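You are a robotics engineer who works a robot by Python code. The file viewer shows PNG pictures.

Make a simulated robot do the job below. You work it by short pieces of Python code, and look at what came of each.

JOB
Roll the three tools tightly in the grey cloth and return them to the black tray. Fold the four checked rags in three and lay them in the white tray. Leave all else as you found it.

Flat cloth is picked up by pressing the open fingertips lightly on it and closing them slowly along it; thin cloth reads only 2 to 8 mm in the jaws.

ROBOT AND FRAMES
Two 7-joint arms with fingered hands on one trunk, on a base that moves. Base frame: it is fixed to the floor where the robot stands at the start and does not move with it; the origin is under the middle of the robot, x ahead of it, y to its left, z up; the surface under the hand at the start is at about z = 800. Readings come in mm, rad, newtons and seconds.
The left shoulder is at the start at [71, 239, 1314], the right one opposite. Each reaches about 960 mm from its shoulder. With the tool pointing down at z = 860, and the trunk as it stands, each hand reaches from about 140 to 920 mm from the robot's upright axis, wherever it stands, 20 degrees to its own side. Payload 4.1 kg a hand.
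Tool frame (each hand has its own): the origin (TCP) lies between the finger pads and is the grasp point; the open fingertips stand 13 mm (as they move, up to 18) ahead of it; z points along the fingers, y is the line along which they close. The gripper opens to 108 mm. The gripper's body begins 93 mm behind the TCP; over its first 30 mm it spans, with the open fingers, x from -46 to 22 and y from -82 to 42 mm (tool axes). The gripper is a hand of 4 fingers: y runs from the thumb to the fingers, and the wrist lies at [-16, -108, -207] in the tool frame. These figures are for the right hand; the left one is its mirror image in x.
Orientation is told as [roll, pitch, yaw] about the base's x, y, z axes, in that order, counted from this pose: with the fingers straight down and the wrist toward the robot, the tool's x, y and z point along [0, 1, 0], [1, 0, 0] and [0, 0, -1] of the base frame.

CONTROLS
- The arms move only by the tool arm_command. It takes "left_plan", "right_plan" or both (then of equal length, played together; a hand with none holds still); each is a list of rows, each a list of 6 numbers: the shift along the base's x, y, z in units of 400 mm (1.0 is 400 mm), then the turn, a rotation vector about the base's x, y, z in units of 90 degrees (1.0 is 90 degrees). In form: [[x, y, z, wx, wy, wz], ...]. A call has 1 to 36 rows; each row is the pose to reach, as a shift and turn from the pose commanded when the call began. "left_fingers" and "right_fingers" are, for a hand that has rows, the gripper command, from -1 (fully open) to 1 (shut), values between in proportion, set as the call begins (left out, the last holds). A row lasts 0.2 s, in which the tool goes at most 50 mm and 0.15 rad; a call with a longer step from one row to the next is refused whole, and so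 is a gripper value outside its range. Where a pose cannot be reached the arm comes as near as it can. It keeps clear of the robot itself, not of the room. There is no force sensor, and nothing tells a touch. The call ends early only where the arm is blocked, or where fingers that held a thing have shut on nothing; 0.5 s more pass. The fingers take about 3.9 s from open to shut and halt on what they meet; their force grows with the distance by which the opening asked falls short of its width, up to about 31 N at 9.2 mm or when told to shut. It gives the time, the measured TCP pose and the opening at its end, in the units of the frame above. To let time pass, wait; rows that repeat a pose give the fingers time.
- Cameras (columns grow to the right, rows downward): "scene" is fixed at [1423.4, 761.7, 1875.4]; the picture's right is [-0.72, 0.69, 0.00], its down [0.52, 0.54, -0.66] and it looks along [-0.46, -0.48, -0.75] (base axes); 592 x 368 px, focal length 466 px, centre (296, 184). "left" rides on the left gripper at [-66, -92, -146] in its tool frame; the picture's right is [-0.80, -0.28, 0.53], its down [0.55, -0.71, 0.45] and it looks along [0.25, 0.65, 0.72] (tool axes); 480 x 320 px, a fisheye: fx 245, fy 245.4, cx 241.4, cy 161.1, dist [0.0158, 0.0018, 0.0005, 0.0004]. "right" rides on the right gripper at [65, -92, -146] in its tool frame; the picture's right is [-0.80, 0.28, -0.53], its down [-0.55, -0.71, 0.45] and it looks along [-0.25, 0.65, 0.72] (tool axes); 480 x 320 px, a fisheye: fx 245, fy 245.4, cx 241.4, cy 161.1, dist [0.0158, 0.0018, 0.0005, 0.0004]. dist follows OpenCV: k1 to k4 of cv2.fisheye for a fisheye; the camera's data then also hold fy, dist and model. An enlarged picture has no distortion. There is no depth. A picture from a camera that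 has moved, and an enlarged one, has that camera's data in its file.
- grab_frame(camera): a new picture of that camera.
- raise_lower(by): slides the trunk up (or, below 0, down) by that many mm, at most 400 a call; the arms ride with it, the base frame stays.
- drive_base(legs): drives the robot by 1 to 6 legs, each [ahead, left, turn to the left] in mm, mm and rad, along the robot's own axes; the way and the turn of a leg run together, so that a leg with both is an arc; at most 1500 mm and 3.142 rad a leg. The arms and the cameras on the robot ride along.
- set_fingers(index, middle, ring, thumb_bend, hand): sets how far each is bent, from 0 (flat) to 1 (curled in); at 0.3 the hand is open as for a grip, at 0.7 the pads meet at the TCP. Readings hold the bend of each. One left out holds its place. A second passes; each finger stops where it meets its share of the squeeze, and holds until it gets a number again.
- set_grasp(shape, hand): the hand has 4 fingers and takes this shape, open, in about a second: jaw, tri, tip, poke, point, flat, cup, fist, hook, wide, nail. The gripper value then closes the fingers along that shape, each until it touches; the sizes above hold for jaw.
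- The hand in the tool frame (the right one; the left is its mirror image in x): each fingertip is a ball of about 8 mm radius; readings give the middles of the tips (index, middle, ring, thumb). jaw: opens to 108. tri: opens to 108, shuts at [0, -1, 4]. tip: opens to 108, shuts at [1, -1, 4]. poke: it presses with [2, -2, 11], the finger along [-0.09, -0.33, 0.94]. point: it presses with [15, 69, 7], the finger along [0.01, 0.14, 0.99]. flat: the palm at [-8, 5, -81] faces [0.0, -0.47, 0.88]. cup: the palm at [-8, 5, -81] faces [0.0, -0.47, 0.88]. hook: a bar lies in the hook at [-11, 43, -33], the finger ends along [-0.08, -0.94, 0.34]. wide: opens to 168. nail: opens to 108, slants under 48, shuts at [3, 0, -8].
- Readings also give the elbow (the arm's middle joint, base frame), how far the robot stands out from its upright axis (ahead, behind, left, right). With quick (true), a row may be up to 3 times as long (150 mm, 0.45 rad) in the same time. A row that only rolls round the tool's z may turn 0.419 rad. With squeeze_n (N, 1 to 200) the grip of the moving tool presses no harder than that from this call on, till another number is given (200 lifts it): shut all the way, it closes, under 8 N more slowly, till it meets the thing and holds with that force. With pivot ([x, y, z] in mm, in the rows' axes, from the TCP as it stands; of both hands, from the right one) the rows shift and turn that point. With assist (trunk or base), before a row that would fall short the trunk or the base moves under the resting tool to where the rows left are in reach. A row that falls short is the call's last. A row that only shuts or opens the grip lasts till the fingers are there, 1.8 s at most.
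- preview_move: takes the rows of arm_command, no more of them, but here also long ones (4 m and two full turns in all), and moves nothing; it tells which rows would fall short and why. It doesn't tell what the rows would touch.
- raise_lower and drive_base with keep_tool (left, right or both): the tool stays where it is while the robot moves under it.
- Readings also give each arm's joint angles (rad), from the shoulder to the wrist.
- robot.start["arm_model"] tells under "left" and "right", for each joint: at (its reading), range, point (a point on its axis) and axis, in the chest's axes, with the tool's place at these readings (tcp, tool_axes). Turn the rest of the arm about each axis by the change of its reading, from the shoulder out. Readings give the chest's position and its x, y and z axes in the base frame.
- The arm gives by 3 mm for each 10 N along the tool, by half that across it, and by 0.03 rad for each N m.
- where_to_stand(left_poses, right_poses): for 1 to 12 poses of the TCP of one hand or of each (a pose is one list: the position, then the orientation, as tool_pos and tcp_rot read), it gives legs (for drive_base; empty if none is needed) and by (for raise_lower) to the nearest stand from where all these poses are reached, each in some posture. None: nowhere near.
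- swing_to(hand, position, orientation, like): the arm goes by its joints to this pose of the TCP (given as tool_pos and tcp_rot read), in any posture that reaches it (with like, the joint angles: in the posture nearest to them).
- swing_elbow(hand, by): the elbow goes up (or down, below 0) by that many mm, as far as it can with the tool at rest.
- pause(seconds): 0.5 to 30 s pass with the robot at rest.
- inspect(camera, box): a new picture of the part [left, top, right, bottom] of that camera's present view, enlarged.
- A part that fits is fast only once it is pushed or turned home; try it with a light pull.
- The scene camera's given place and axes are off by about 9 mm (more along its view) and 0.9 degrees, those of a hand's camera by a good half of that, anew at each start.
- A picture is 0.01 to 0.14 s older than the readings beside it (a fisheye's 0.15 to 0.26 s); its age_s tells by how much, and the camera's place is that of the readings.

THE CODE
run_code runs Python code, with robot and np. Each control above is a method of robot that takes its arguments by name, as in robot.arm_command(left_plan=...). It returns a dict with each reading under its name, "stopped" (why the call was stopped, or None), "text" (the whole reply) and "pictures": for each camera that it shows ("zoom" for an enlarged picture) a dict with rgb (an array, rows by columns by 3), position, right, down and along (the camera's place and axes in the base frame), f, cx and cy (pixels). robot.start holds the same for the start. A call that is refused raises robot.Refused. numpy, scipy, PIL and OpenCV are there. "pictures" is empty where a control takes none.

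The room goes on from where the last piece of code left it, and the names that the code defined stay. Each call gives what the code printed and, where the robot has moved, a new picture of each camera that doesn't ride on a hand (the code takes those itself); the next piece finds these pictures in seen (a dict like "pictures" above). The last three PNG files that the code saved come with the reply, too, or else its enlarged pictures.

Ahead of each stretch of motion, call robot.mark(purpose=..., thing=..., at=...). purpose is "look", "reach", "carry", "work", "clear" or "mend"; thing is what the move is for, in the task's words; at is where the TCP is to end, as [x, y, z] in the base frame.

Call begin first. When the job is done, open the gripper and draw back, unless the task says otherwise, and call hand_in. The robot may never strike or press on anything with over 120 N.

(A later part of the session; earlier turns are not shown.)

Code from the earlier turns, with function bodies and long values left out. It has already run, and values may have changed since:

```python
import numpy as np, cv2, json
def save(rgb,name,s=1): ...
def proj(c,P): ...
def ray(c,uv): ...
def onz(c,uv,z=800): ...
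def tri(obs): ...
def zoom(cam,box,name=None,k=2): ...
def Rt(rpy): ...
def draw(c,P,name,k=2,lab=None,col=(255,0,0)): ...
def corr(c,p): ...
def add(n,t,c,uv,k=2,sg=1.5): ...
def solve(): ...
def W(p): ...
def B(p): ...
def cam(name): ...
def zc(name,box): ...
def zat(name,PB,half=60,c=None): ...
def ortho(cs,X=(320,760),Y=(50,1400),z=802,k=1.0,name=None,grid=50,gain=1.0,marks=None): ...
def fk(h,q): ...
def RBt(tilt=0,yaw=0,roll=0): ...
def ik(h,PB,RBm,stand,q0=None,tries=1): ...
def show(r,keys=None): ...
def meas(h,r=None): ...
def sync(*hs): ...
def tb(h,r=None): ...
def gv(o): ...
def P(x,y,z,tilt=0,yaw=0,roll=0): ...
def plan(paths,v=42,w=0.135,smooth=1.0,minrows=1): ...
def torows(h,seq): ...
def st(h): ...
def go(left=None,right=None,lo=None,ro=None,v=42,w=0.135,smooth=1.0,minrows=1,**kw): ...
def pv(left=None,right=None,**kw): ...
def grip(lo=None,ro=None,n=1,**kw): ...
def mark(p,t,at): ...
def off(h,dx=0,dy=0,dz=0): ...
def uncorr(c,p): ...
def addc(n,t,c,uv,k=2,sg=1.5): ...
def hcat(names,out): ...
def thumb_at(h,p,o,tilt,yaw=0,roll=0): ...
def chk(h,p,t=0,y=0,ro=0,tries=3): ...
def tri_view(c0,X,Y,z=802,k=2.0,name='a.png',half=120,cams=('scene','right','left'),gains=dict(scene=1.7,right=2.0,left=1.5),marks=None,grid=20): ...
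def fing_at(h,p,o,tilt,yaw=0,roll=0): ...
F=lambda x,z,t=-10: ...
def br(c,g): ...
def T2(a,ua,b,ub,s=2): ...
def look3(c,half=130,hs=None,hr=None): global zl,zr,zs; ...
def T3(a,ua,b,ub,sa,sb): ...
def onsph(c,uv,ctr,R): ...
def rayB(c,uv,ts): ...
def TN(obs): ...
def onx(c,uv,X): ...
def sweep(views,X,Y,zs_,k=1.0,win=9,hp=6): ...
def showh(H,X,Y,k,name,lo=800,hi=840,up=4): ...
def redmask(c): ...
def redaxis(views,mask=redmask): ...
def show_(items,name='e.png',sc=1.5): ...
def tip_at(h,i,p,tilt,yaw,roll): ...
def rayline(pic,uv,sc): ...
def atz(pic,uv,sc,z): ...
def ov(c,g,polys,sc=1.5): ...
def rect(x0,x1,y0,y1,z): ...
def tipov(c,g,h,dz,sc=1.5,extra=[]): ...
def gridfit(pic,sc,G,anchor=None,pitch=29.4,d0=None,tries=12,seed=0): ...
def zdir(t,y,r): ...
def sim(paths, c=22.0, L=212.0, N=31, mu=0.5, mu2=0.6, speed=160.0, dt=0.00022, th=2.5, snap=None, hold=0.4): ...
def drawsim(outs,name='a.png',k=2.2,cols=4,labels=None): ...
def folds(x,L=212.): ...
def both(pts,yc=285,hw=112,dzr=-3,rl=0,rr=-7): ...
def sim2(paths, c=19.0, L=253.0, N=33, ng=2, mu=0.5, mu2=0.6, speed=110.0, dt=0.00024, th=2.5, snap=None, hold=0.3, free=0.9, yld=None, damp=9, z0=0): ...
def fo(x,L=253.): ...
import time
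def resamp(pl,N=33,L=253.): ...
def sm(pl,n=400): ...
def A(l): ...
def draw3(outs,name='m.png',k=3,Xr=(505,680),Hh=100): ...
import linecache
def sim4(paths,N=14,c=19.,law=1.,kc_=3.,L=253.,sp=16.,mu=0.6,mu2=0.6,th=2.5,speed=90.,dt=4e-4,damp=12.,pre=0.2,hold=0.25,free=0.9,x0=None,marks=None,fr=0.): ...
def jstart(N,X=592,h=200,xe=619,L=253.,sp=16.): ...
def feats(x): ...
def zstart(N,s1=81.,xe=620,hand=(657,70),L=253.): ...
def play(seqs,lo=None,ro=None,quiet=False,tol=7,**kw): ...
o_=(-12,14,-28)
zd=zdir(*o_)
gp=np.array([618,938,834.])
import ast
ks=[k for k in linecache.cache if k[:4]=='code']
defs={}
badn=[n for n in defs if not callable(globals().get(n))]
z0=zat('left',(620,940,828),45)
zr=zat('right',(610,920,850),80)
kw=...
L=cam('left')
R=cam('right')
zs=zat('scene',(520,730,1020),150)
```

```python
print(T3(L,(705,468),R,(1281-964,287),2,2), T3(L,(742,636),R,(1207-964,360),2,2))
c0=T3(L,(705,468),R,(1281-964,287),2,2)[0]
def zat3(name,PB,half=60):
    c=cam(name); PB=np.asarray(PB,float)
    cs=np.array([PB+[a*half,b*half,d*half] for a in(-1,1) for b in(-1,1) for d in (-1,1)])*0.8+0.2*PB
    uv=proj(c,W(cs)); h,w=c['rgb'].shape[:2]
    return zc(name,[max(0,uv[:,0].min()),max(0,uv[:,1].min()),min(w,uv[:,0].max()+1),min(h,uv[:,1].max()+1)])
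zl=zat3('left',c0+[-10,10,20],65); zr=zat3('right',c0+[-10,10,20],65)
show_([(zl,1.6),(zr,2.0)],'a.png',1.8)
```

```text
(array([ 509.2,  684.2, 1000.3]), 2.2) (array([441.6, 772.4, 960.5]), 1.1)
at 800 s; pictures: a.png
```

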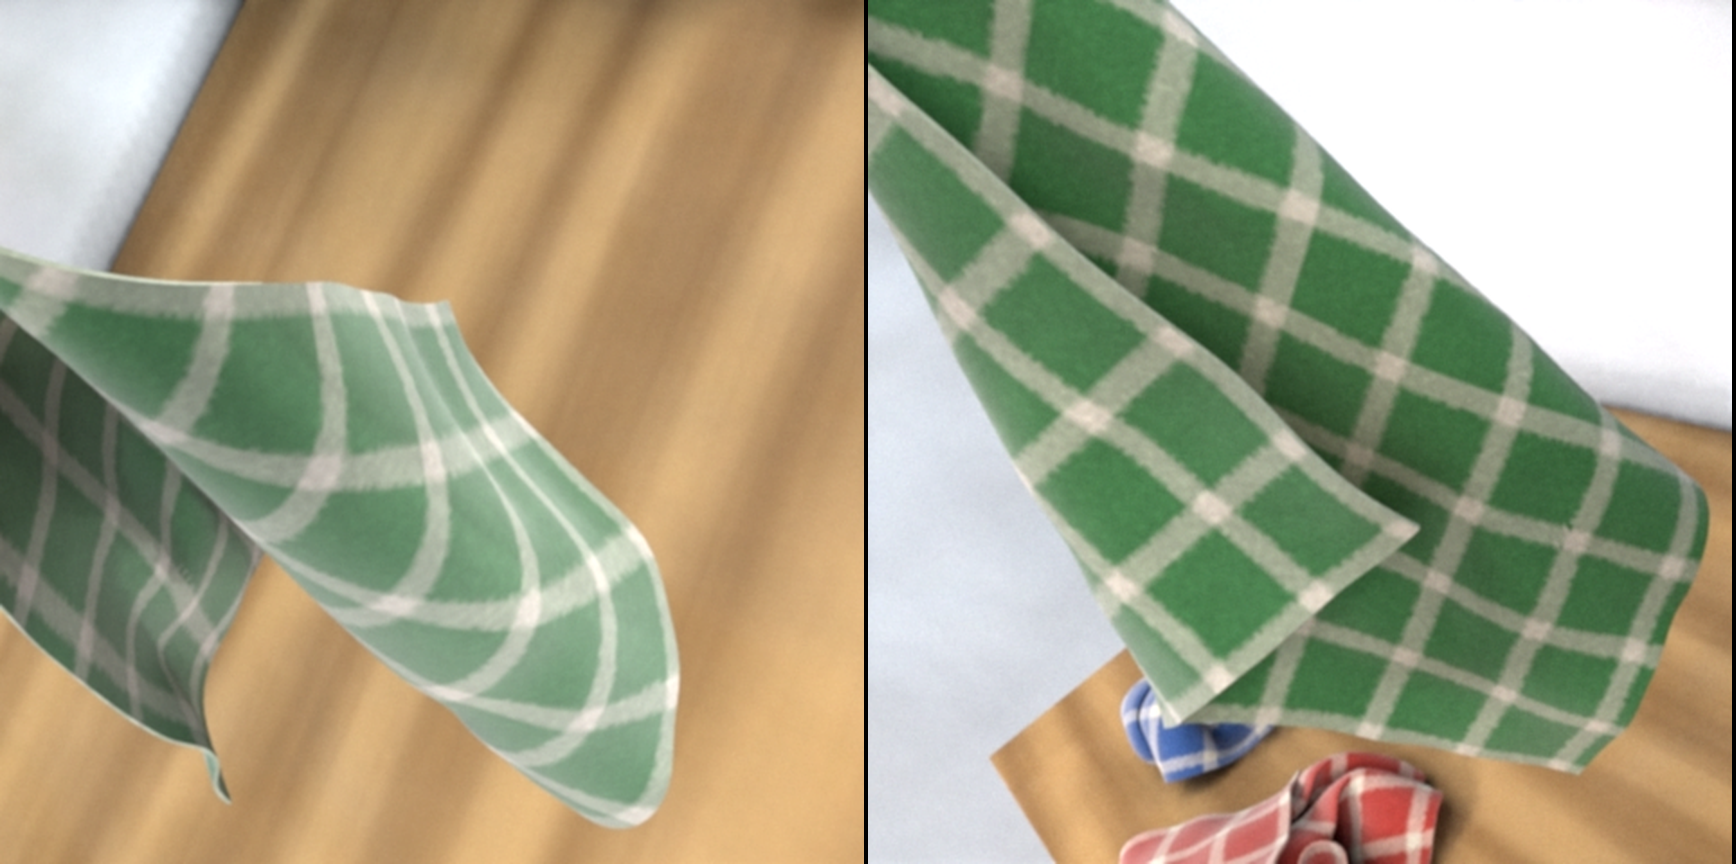

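```python
s=1.8
pr={'c':((447,300),(1419,528)),'e1':((433,312),(1286,445)),'e2':((400,305),(1174,341)),'e3':((372,297),(1030,228)),'e4':((318,293),(885,102)),'f0':((515,425),(1314,597)),'f1':((490,438),(1211,508)),'f2':((468,448),(1088,413)),'f3':((432,460),(957,306)),'g0':((635,542),(1217,677)),'g1':((597,570),(1122,586)),'g2':((528,607),(1030,478)),'h0':((672,693),(1170,715))}
Q={}
for k,(a,b) in pr.items(): Q[k],e_=T3(zl,a,zr,(b[0]-868,b[1]),s,s); print(k,Q[k],e_)
zr2=zat3('right',c0+[-10,10,20],65); time.sleep(0.3); zr3=zat3('right',c0+[-10,10,20],65)
show_([(zr2,2.0),(zr3,2.0)],'a.png',1.0)
```

```text
c [ 496.4  668.1 1002.2] 2.4
e1 [ 487.6  677.5 1031.4] 2.3
e2 [ 484.4  683.6 1059.3] 1.6
e3 [ 478.3  689.3 1088.7] 1.2
e4 [ 475.   697.  1116.7] 1.2
f0 [473.2 689.  996.9] 3.3
f1 [ 469.8  697.2 1024.1] 2.3
f2 [ 464.7  703.8 1052.9] 1.6
f3 [ 460.7  711.1 1081.4] 1.2
g0 [446.4 700.5 991.8] 2.7
g1 [ 445.9  711.2 1017.8] 2.2
g2 [ 448.3  724.9 1044.2] 1.6
h0 [433.6 724.7 981.8] 2.9
at 803 s; pictures: a.png
```

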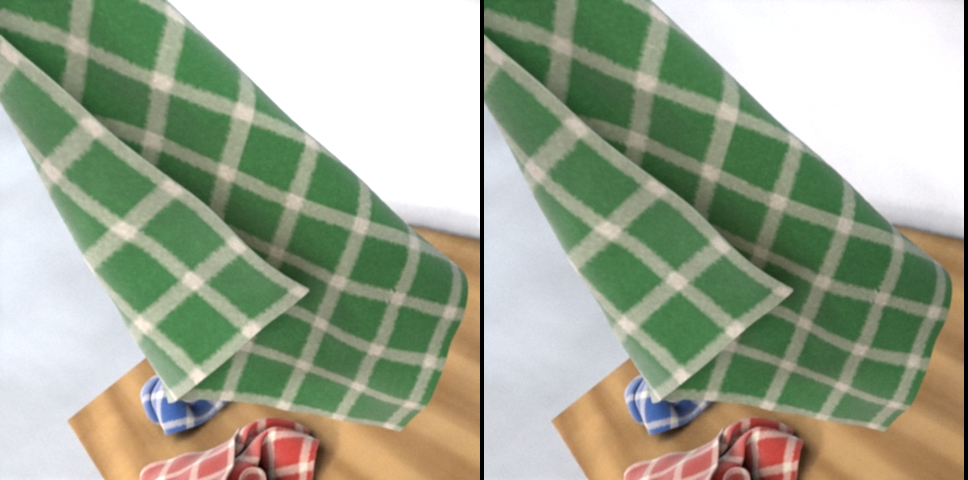

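```python
o_=(0,45,78); zd=zdir(*o_); print(zd)
gp=np.array([499,673,1001.])+[-13,12.5,10]-4*zd
kw=dict(right=[P(*(gp-110*zd+[-25,-15,-10]),0,36,70),P(*(gp-52*zd),*o_)])
pv(right=kw['right']+[P(*gp,*o_)])
mark('reach','green checked rag',tuple(gp.round()))
r=go(**kw,v=30)
time.sleep(1.5)
cc=np.array([495,680,1015.])
zl=zat3('left',cc,55); zr=zat3('right',cc,55)
show_([(zl,1.6),(zr,2.0)],'a.png',1.8)
```

```text
[-0.69  0.69 -0.21]
every row is in reach
right fingertips at the last pose, as now bent (base frame): [[851.0, 142.0, 1020.0], [851.0, 139.0, 1003.0], [852.0, 131.0, 985.0], [805.0, 140.0, 1011.0]]
t804.9 right [ 525.2  646.9 1022.9] err [0.5 0.1 0.3] tilt 0.1 yaw 45.0 roll 78.3 open 28.5 tips [[537.0, 666.1, 1028.9], [540.0, 663.5, 1014.0], [546.1, 659.4, 996.0], [506.2, 631.5, 1021.2]]
at 807 s; pictures: scene, a.png
```

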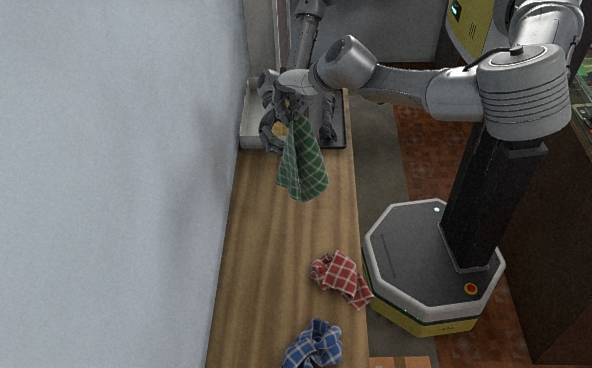

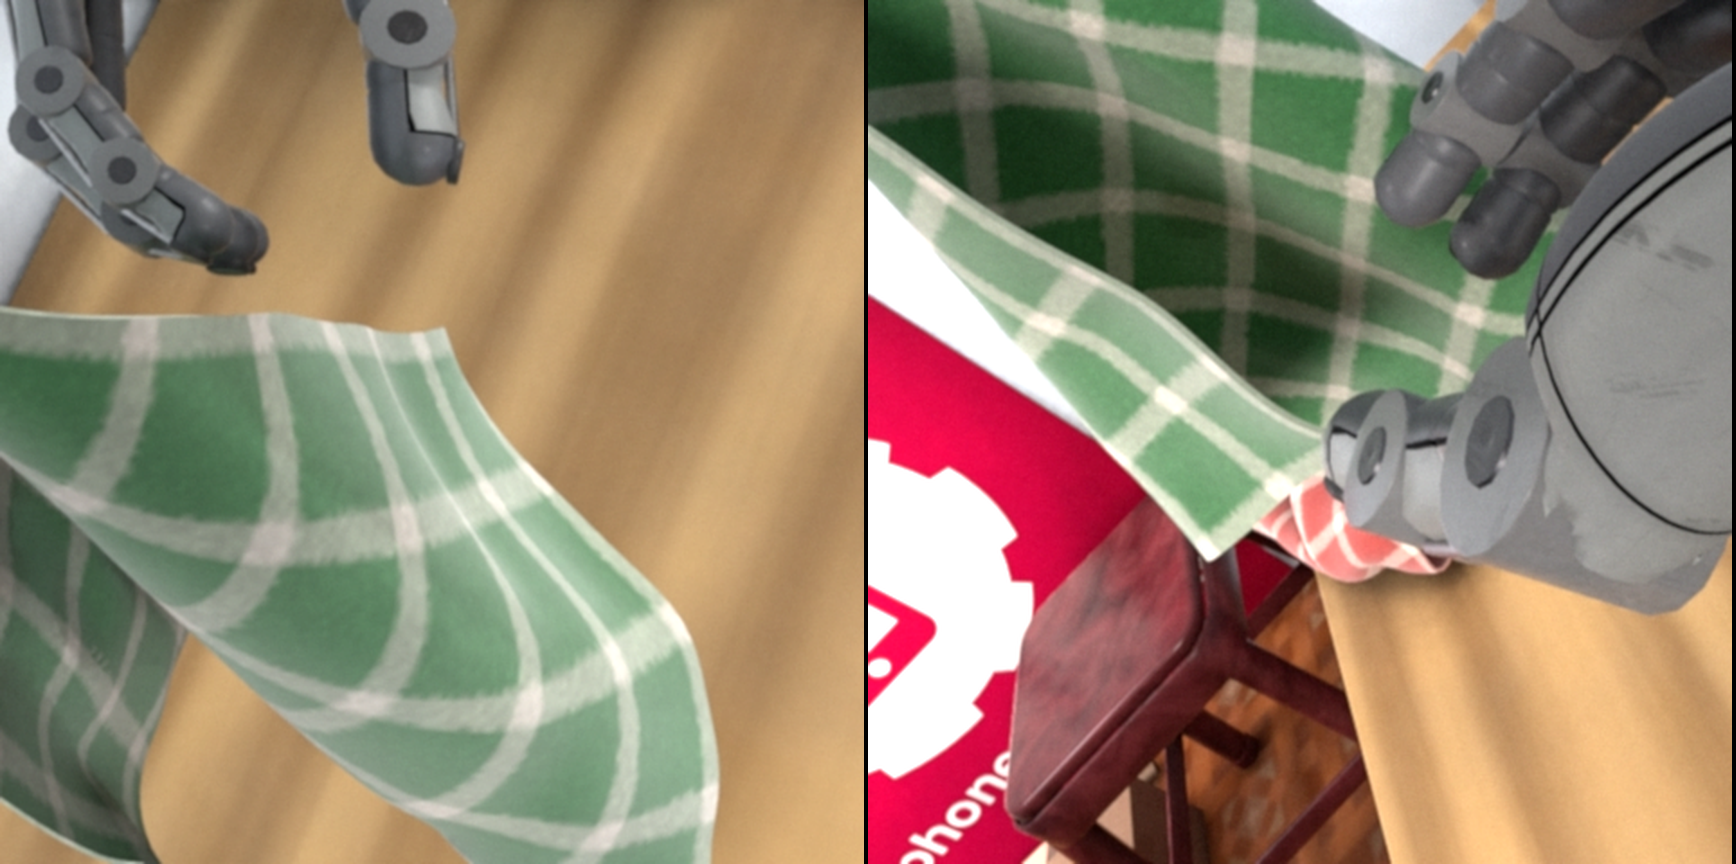

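```python
s=1.8
pr={'e1':((422,345),(1207,368)),'e2':((375,342),(1085,280)),'f0':((535,480),(1282,487)),'f1':((492,497),(1170,400)),'f2':((455,508),(1045,328)),'g0':((678,622),(1212,548))}
for k,(a,b) in pr.items(): Q[k],e_=T3(zl,a,zr,(b[0]-868,b[1]),s,s); print(k,Q[k],e_)
print('corner',atz(zl,(444,328),s,Q['f0'][2]+5))
ims=[]
for i in range(4):
    ims.append((zat3('left',cc,55),1.6)); time.sleep(0.15)
show_(ims,'a.png',0.95)
```

```text
e1 [ 485.9  673.4 1032. ] 0.6
e2 [ 483.3  681.  1058.4] 0.8
f0 [471.  683.3 996.6] 0.5
f1 [ 468.6  693.1 1024. ] 0.6
f2 [ 464.   700.3 1051.9] 1.3
g0 [445.1 695.7 990.7] 0.0
corner [ 494.83  662.61 1001.6 ]
at 807 s; pictures: a.png
```

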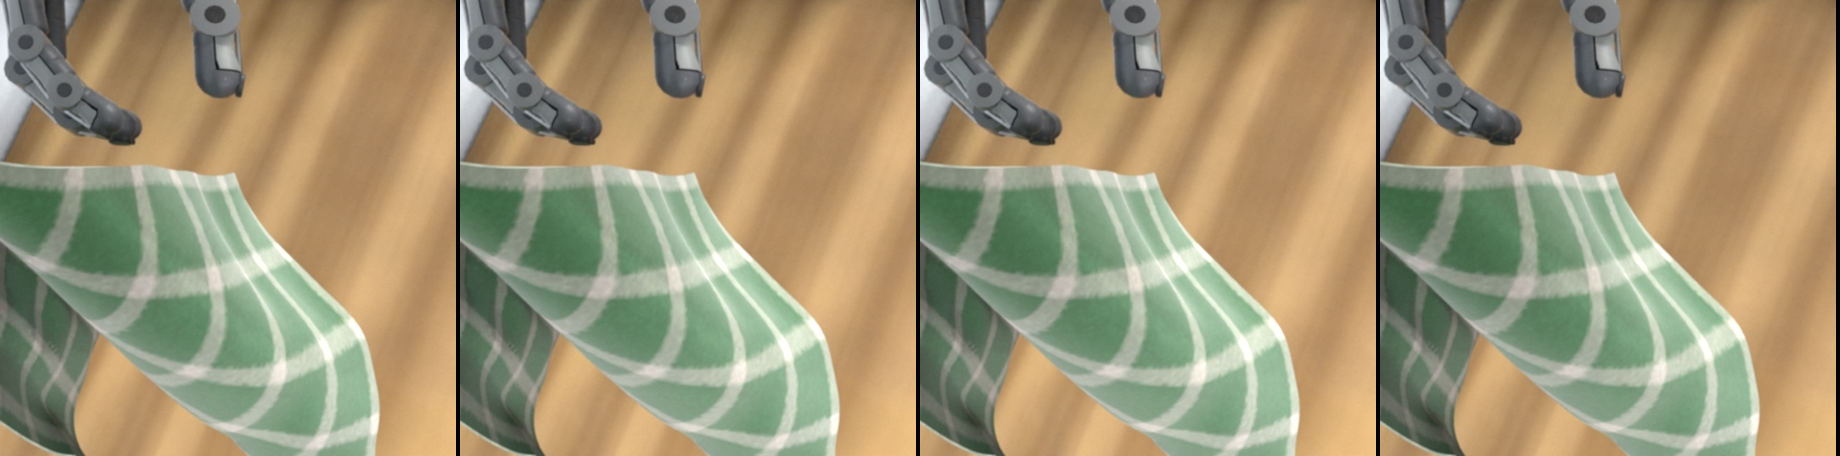

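```python
gp=np.array([481.3,675.7,1011.5])-4*zd
r=go(right=[P(*(gp-28*zd),*o_),P(*gp,*o_)],v=15)
r=grip(ro=0,n=3,squeeze_n=11)
zl=zat3('left',gp,50); zr=zat3('right',gp,45)
show_([(zl,1.6),(zr,2.0)],'a.png',1.5)
```

```text
t808.8 right [ 484.8  673.6 1013.1] err [0.7 0.7 0.8] tilt 0.1 yaw 44.9 roll 78.3 open 28.5 tips [[496.6, 692.8, 1019.1], [499.6, 690.2, 1004.2], [505.6, 686.0, 986.2], [465.7, 658.3, 1011.4]]
t811.5 right [ 484.4  673.3 1013.1] err [0.3 0.4 0.8] tilt 0.1 yaw 45.0 roll 78.3 open 0.0 tips [[482.5, 680.1, 1019.3], [484.0, 679.0, 1002.8], [487.6, 669.4, 985.1], [476.5, 670.4, 1012.8]]
at 812 s; pictures: scene, a.png
```

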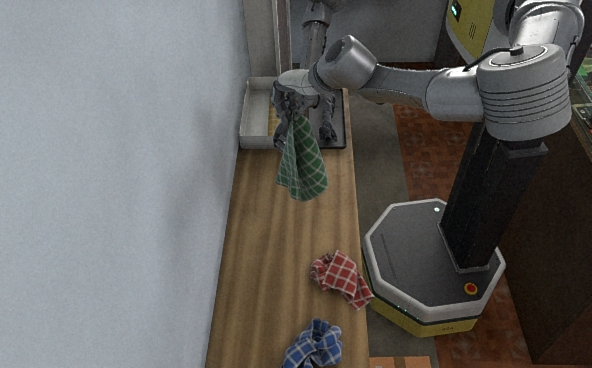

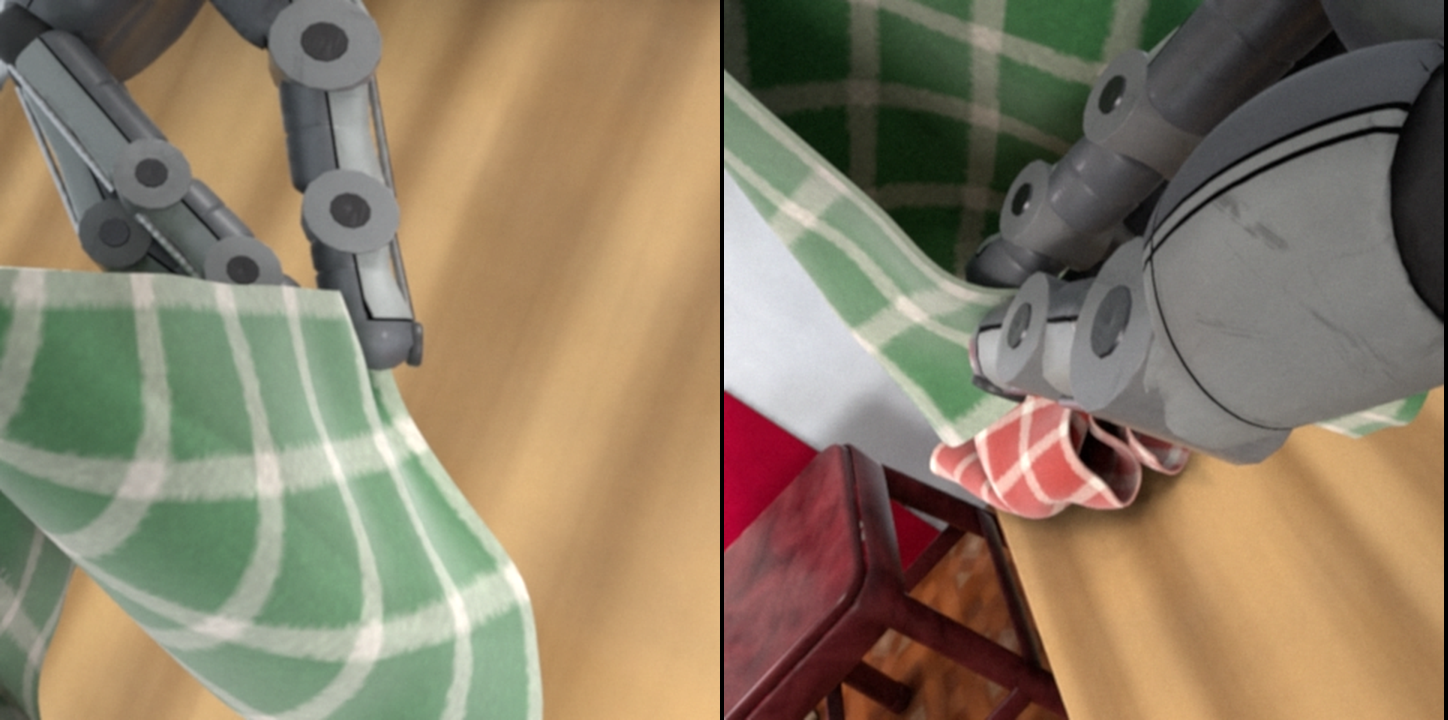

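```python
kw=dict(left=[P(525,730,1168,4,-18,3),P(535,715,1135,0,0,0),P(572,560,1125,0,0,0),P(610,376,1115,0,0,0)],
        right=[P(500,598,1048,0,24,45),P(535,516,1130,0,0,3),P(572,360,1123,0,0,-1),P(610,175,1113,0,0,-3)])
pv(**kw,v=30)
mark('carry','green checked rag',(610,376,1115))
r=go(**kw,v=30)
time.sleep(2.0)
L=cam('left'); R=cam('right'); zs=zat3('scene',(610,280,990),130)
show_([(L,1.6),(R,2.2)],'a.png',2)
show_([(zs,1.7)],'b.png',2)
```

```text
every row is in reach
left fingertips at the last pose, as now bent (base frame): [[693.0, -174.0, 1110.0], [705.0, -159.0, 1110.0], [717.0, -146.0, 1115.0], [690.0, -160.0, 1111.0]]
right fingertips at the last pose, as now bent (base frame): [[563.0, -304.0, 1108.0], [552.0, -317.0, 1108.0], [536.0, -328.0, 1114.0], [550.0, -302.0, 1110.0]]
t817.8 left [ 610.3  376.  1114.4] err [ 0.3 -0.  -0.6] tilt 0.3 yaw -0.1 roll 0.1 open 0.0 tips [[612.5, 366.4, 1110.0], [611.2, 385.9, 1108.8], [610.6, 403.6, 1114.8], [602.0, 375.3, 1110.0]]
t817.8 right [ 610.2  174.7 1114.1] err [ 0.2 -0.3  1.1] tilt -0.0 yaw 0.2 roll -2.4 open 0.0 tips [[614.4, 182.4, 1108.4], [613.5, 166.2, 1109.3], [609.8, 146.2, 1114.6], [602.6, 174.9, 1110.6]]
at 820 s; pictures: scene, a.png, b.png
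```

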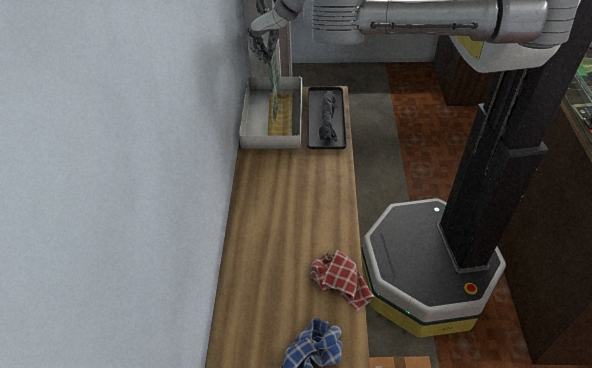

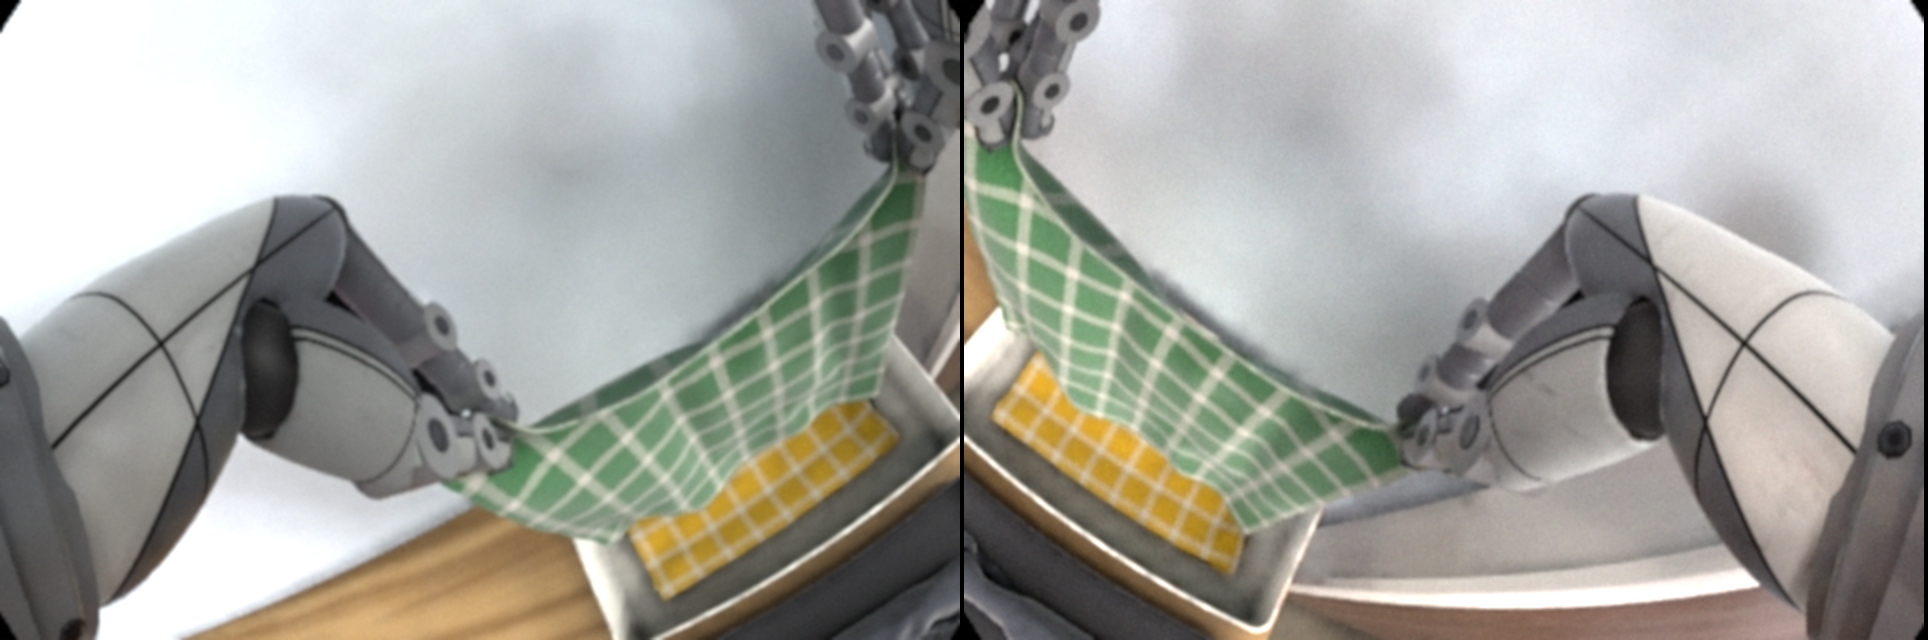

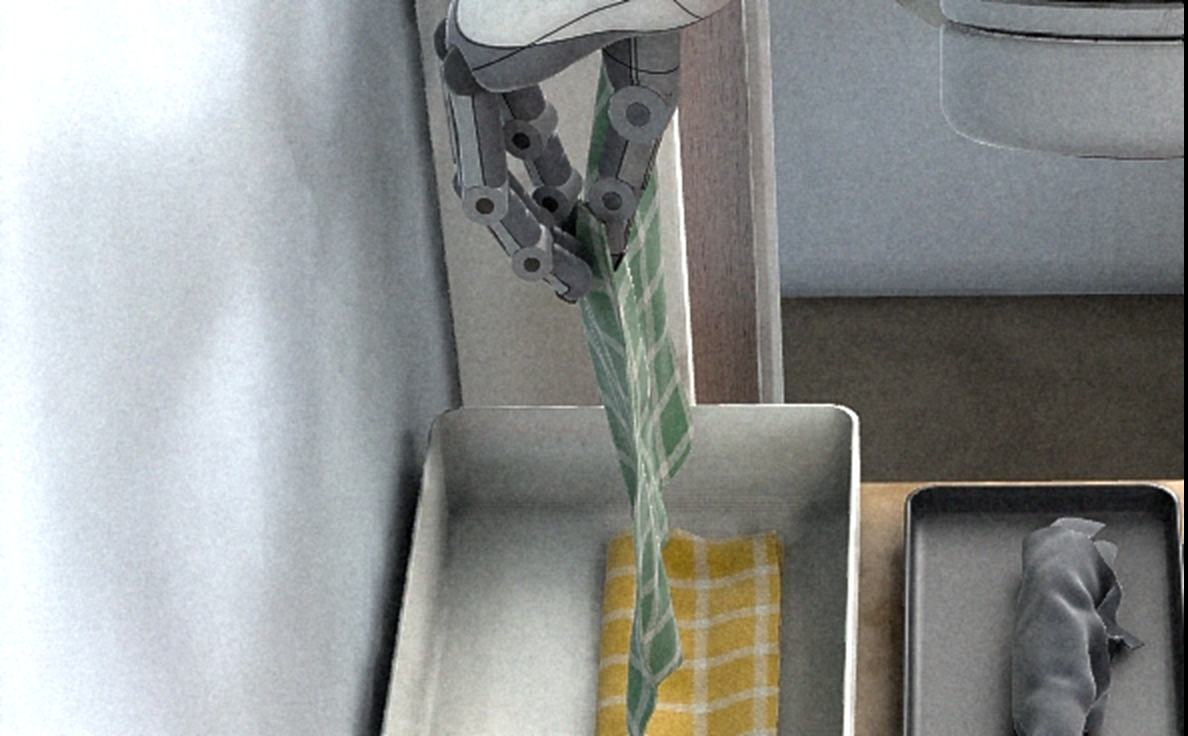

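```python
z1=zat3('right',(610,370,1095),50); z2=zat3('left',(610,180,1095),50); z3=zat3('left',(610,350,1095),50); z4=zat3('right',(610,200,1095),50)
show_([(z1,2.2),(z2,1.6)],'a.png',1.5); show_([(z3,1.6),(z4,2.2)],'b.png',1.5)
L=cam('left'); R=cam('right')
show_([(L,1.6)],'c.png',3.5); show_([(R,2.2)],'d.png',3.5)
```

```text
at 826 s; pictures: b.png, c.png, d.png
```

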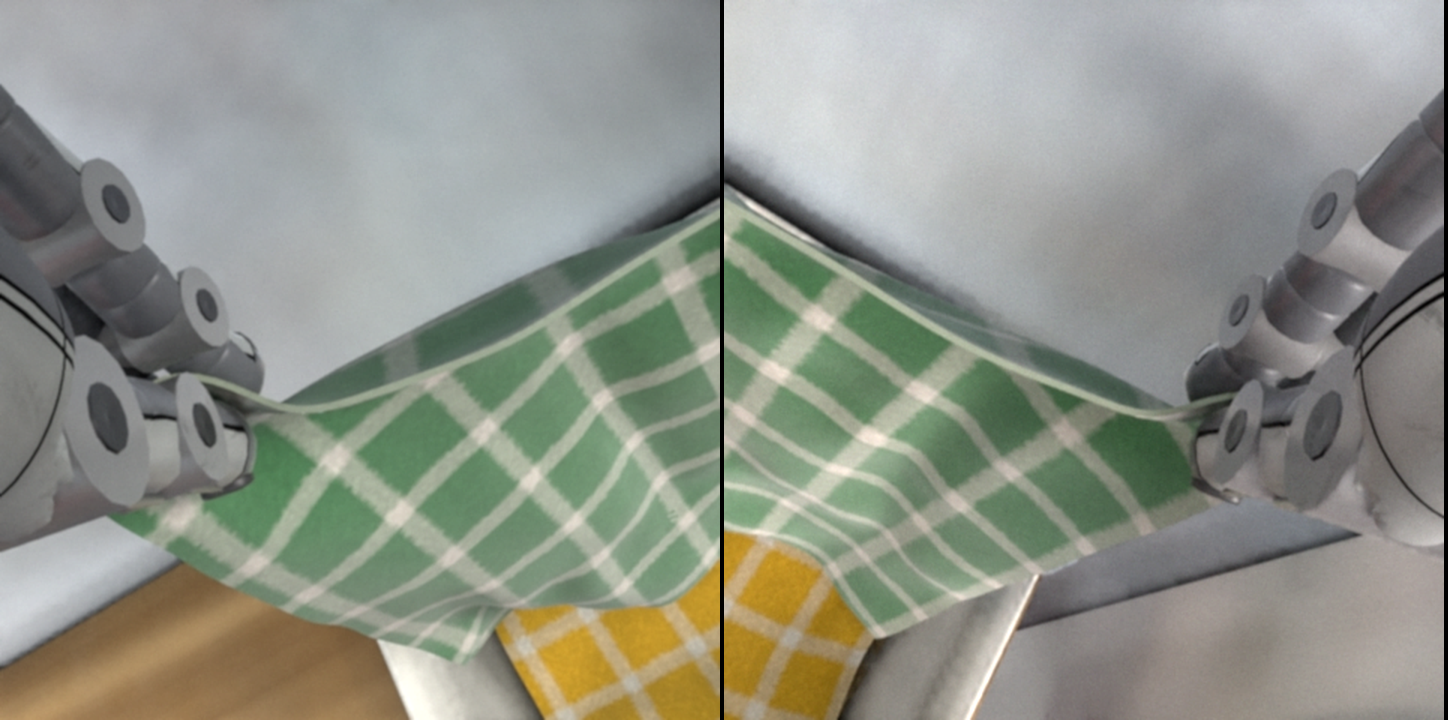

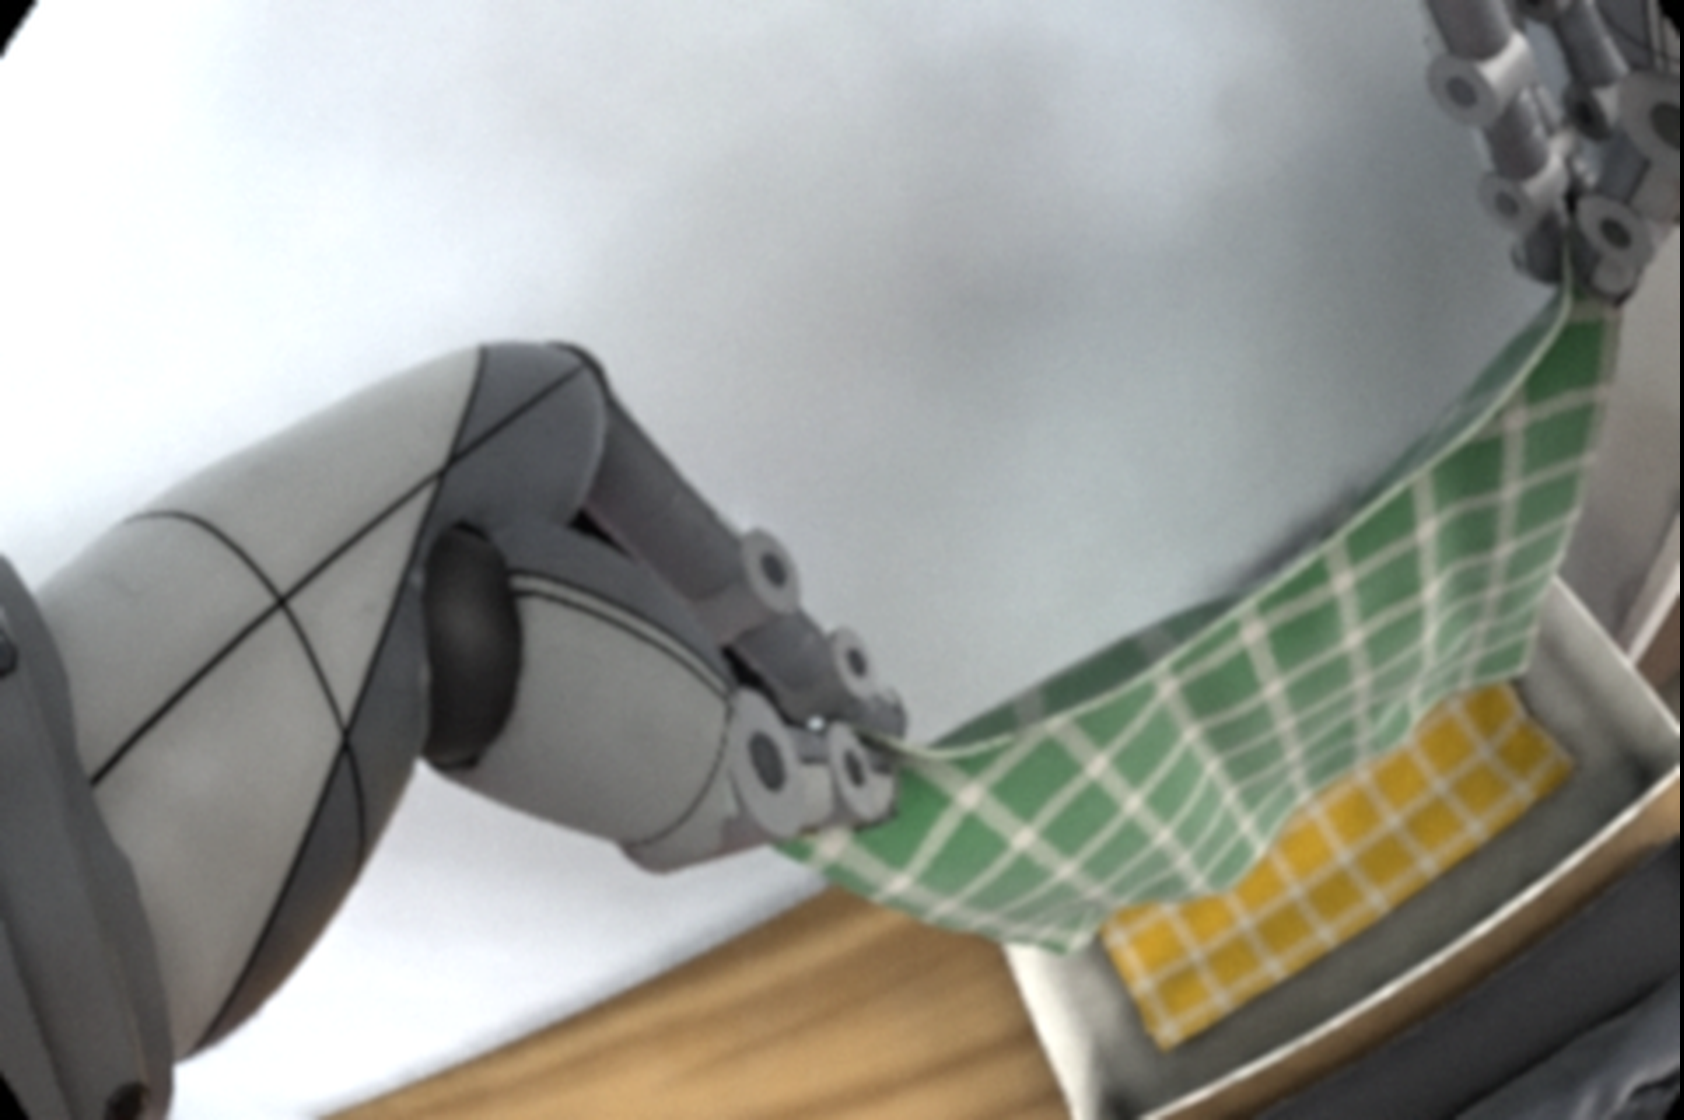

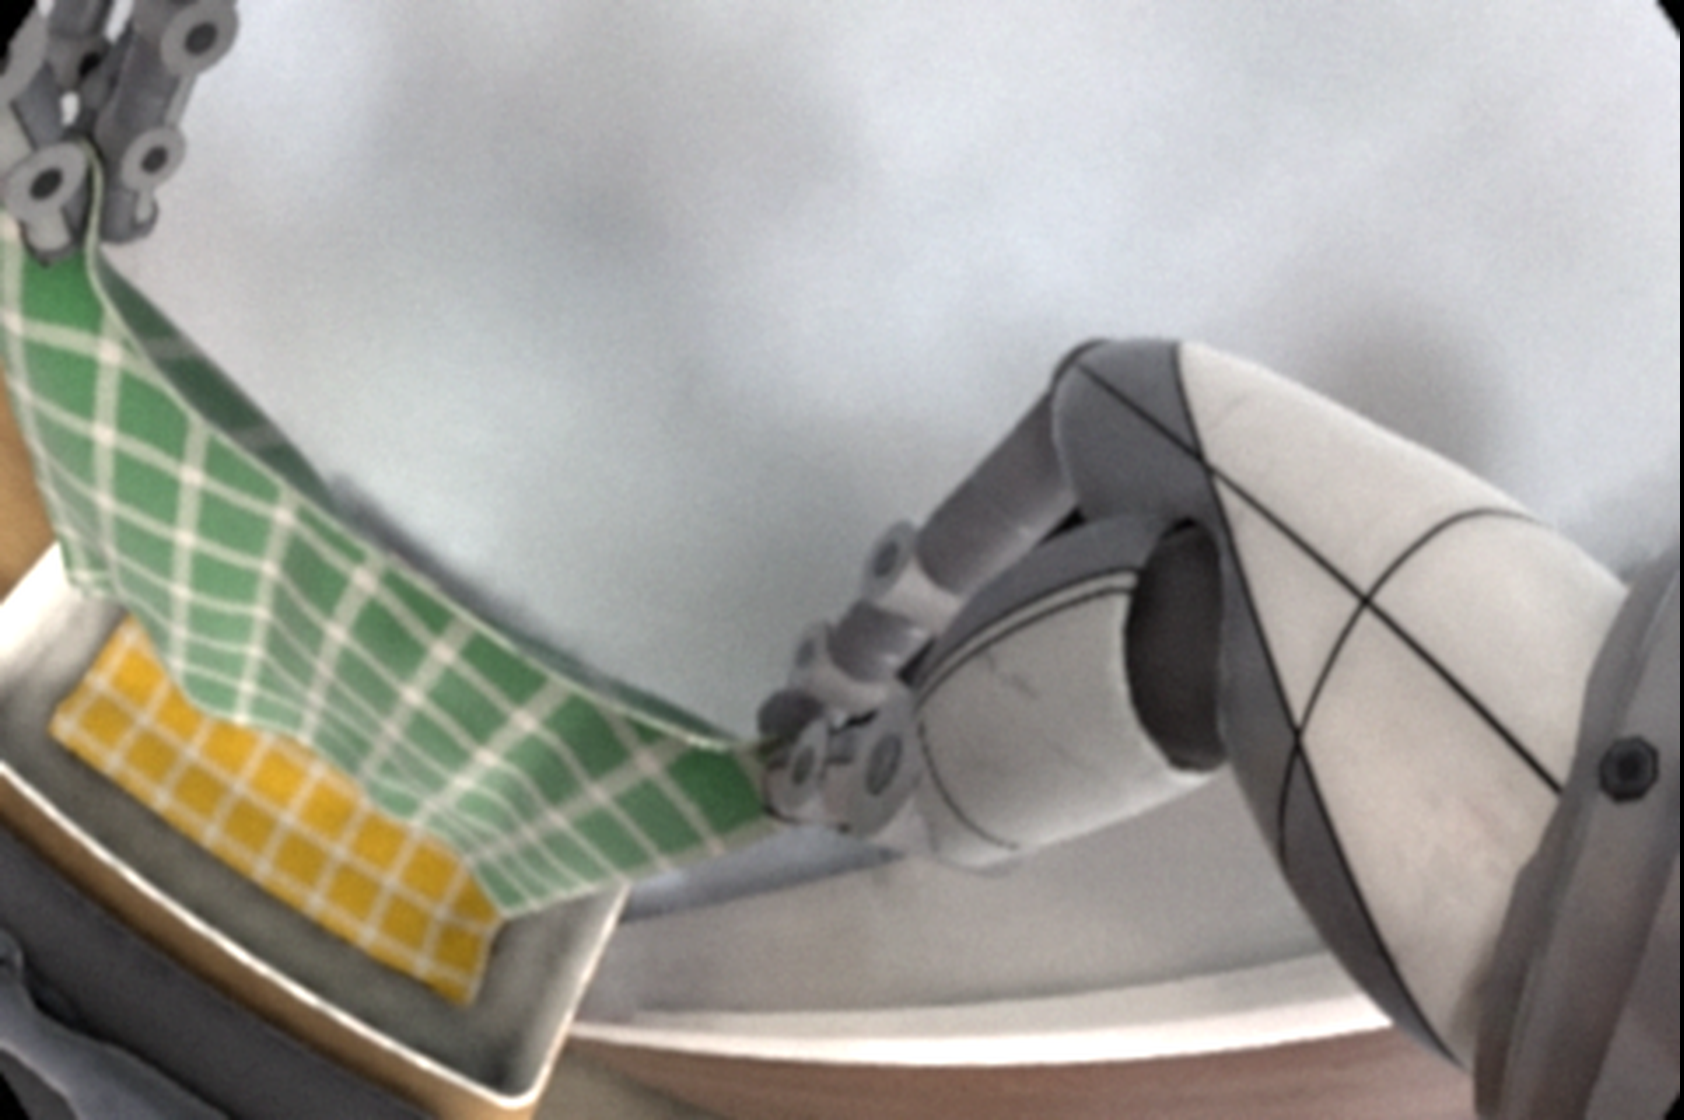

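```python
s=3.5
E=[]
for a,b in zip([(925,755),(1050,722),(1160,665),(1243,603),(1335,542),(1420,475),(1510,395)],[(105,305),(200,415),(290,487),(378,562),(465,622),(565,683),(680,735)]):
    p,e_=T3(L,a,R,b,s,s); E.append(p); print(p,e_)
print(np.linalg.norm(np.diff(E,axis=0),axis=1))
print('bottom L',T3(L,(1068,953),R,(72,585),s,s),'bottom R',T3(L,(1525,668),R,(505,918),s,s))
print('row2',[T3(L,a,R,b,s,s) for a,b in zip([(968,795),(1098,768),(1165,687),(1252,633),(1342,577),(1428,525),(1513,425)],[(112,352),(190,472),(285,513),(365,580),(445,652),(527,720),(645,765)])])
```

```text
[ 608.2  365.1 1089.3] 3.4
[ 617.4  341.8 1055. ] 1.7
[ 617.1  309.5 1052.5] 0.1
[ 622.7  280.9 1040.8] 1.3
[ 619.1  251.6 1048.3] 0.3
[ 619.6  220.9 1050.3] 0.3
[ 616.6  190.9 1064.7] 2.0
[42.47 32.4  31.4  30.46 30.77 33.41]
bottom L (array([592.6, 404.1, 901.5]), 2.3) bottom R (array([589.5, 178. , 893.6]), 2.6)
row2 [(array([ 608.1,  367.5, 1065.5]), 0.3), (array([ 608. ,  338.8, 1038.3]), 0.4), (array([ 619.3,  311.7, 1033.3]), 0.2), (array([ 619.9,  282.4, 1029.4]), 0.2), (array([ 616.4,  252.1, 1031.5]), 0.8), (array([ 612.6,  223. , 1033.7]), 0.6), (array([ 610.5,  193.2, 1056.6]), 0.4)]
at 826 s; pictures: none, as the robot has not moved
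```

```python
GK=dict(yc=275.5,hw=103.5,dzr=0,rl=0,rr=-3)
r=go(**both([(624,268,0)],**GK),v=14)
time.sleep(3.0)
L=cam('left'); R=cam('right')
zl=zat3('left',(615,290,850),120); zr=zat3('right',(615,270,850),120); zs=zat3('scene',(615,290,870),100)
show_([(L,1.6),(R,2.2)],'a.png',2)
show_([(zl,1.6),(zr,2.2)],'b.png',2)
show_([(zs,1.7)],'c.png',2)
```

```text
t830.8 left [ 624.4  379.2 1077.1] err [0.4 0.2 0.1] tilt 0.3 yaw -0.1 roll 0.1 open 0.0 tips [[626.6, 369.6, 1072.7], [625.3, 389.1, 1071.5], [624.7, 406.7, 1077.5], [616.1, 378.5, 1072.7]]
t830.8 right [ 624.   171.8 1077.8] err [-0.  -0.2  0.8] tilt 0.1 yaw 0.1 roll -2.4 open 0.0 tips [[628.2, 179.6, 1072.1], [627.2, 163.3, 1073.0], [623.5, 143.4, 1078.3], [616.4, 172.1, 1074.3]]
at 835 s; pictures: scene, a.png, b.png, c.png
```

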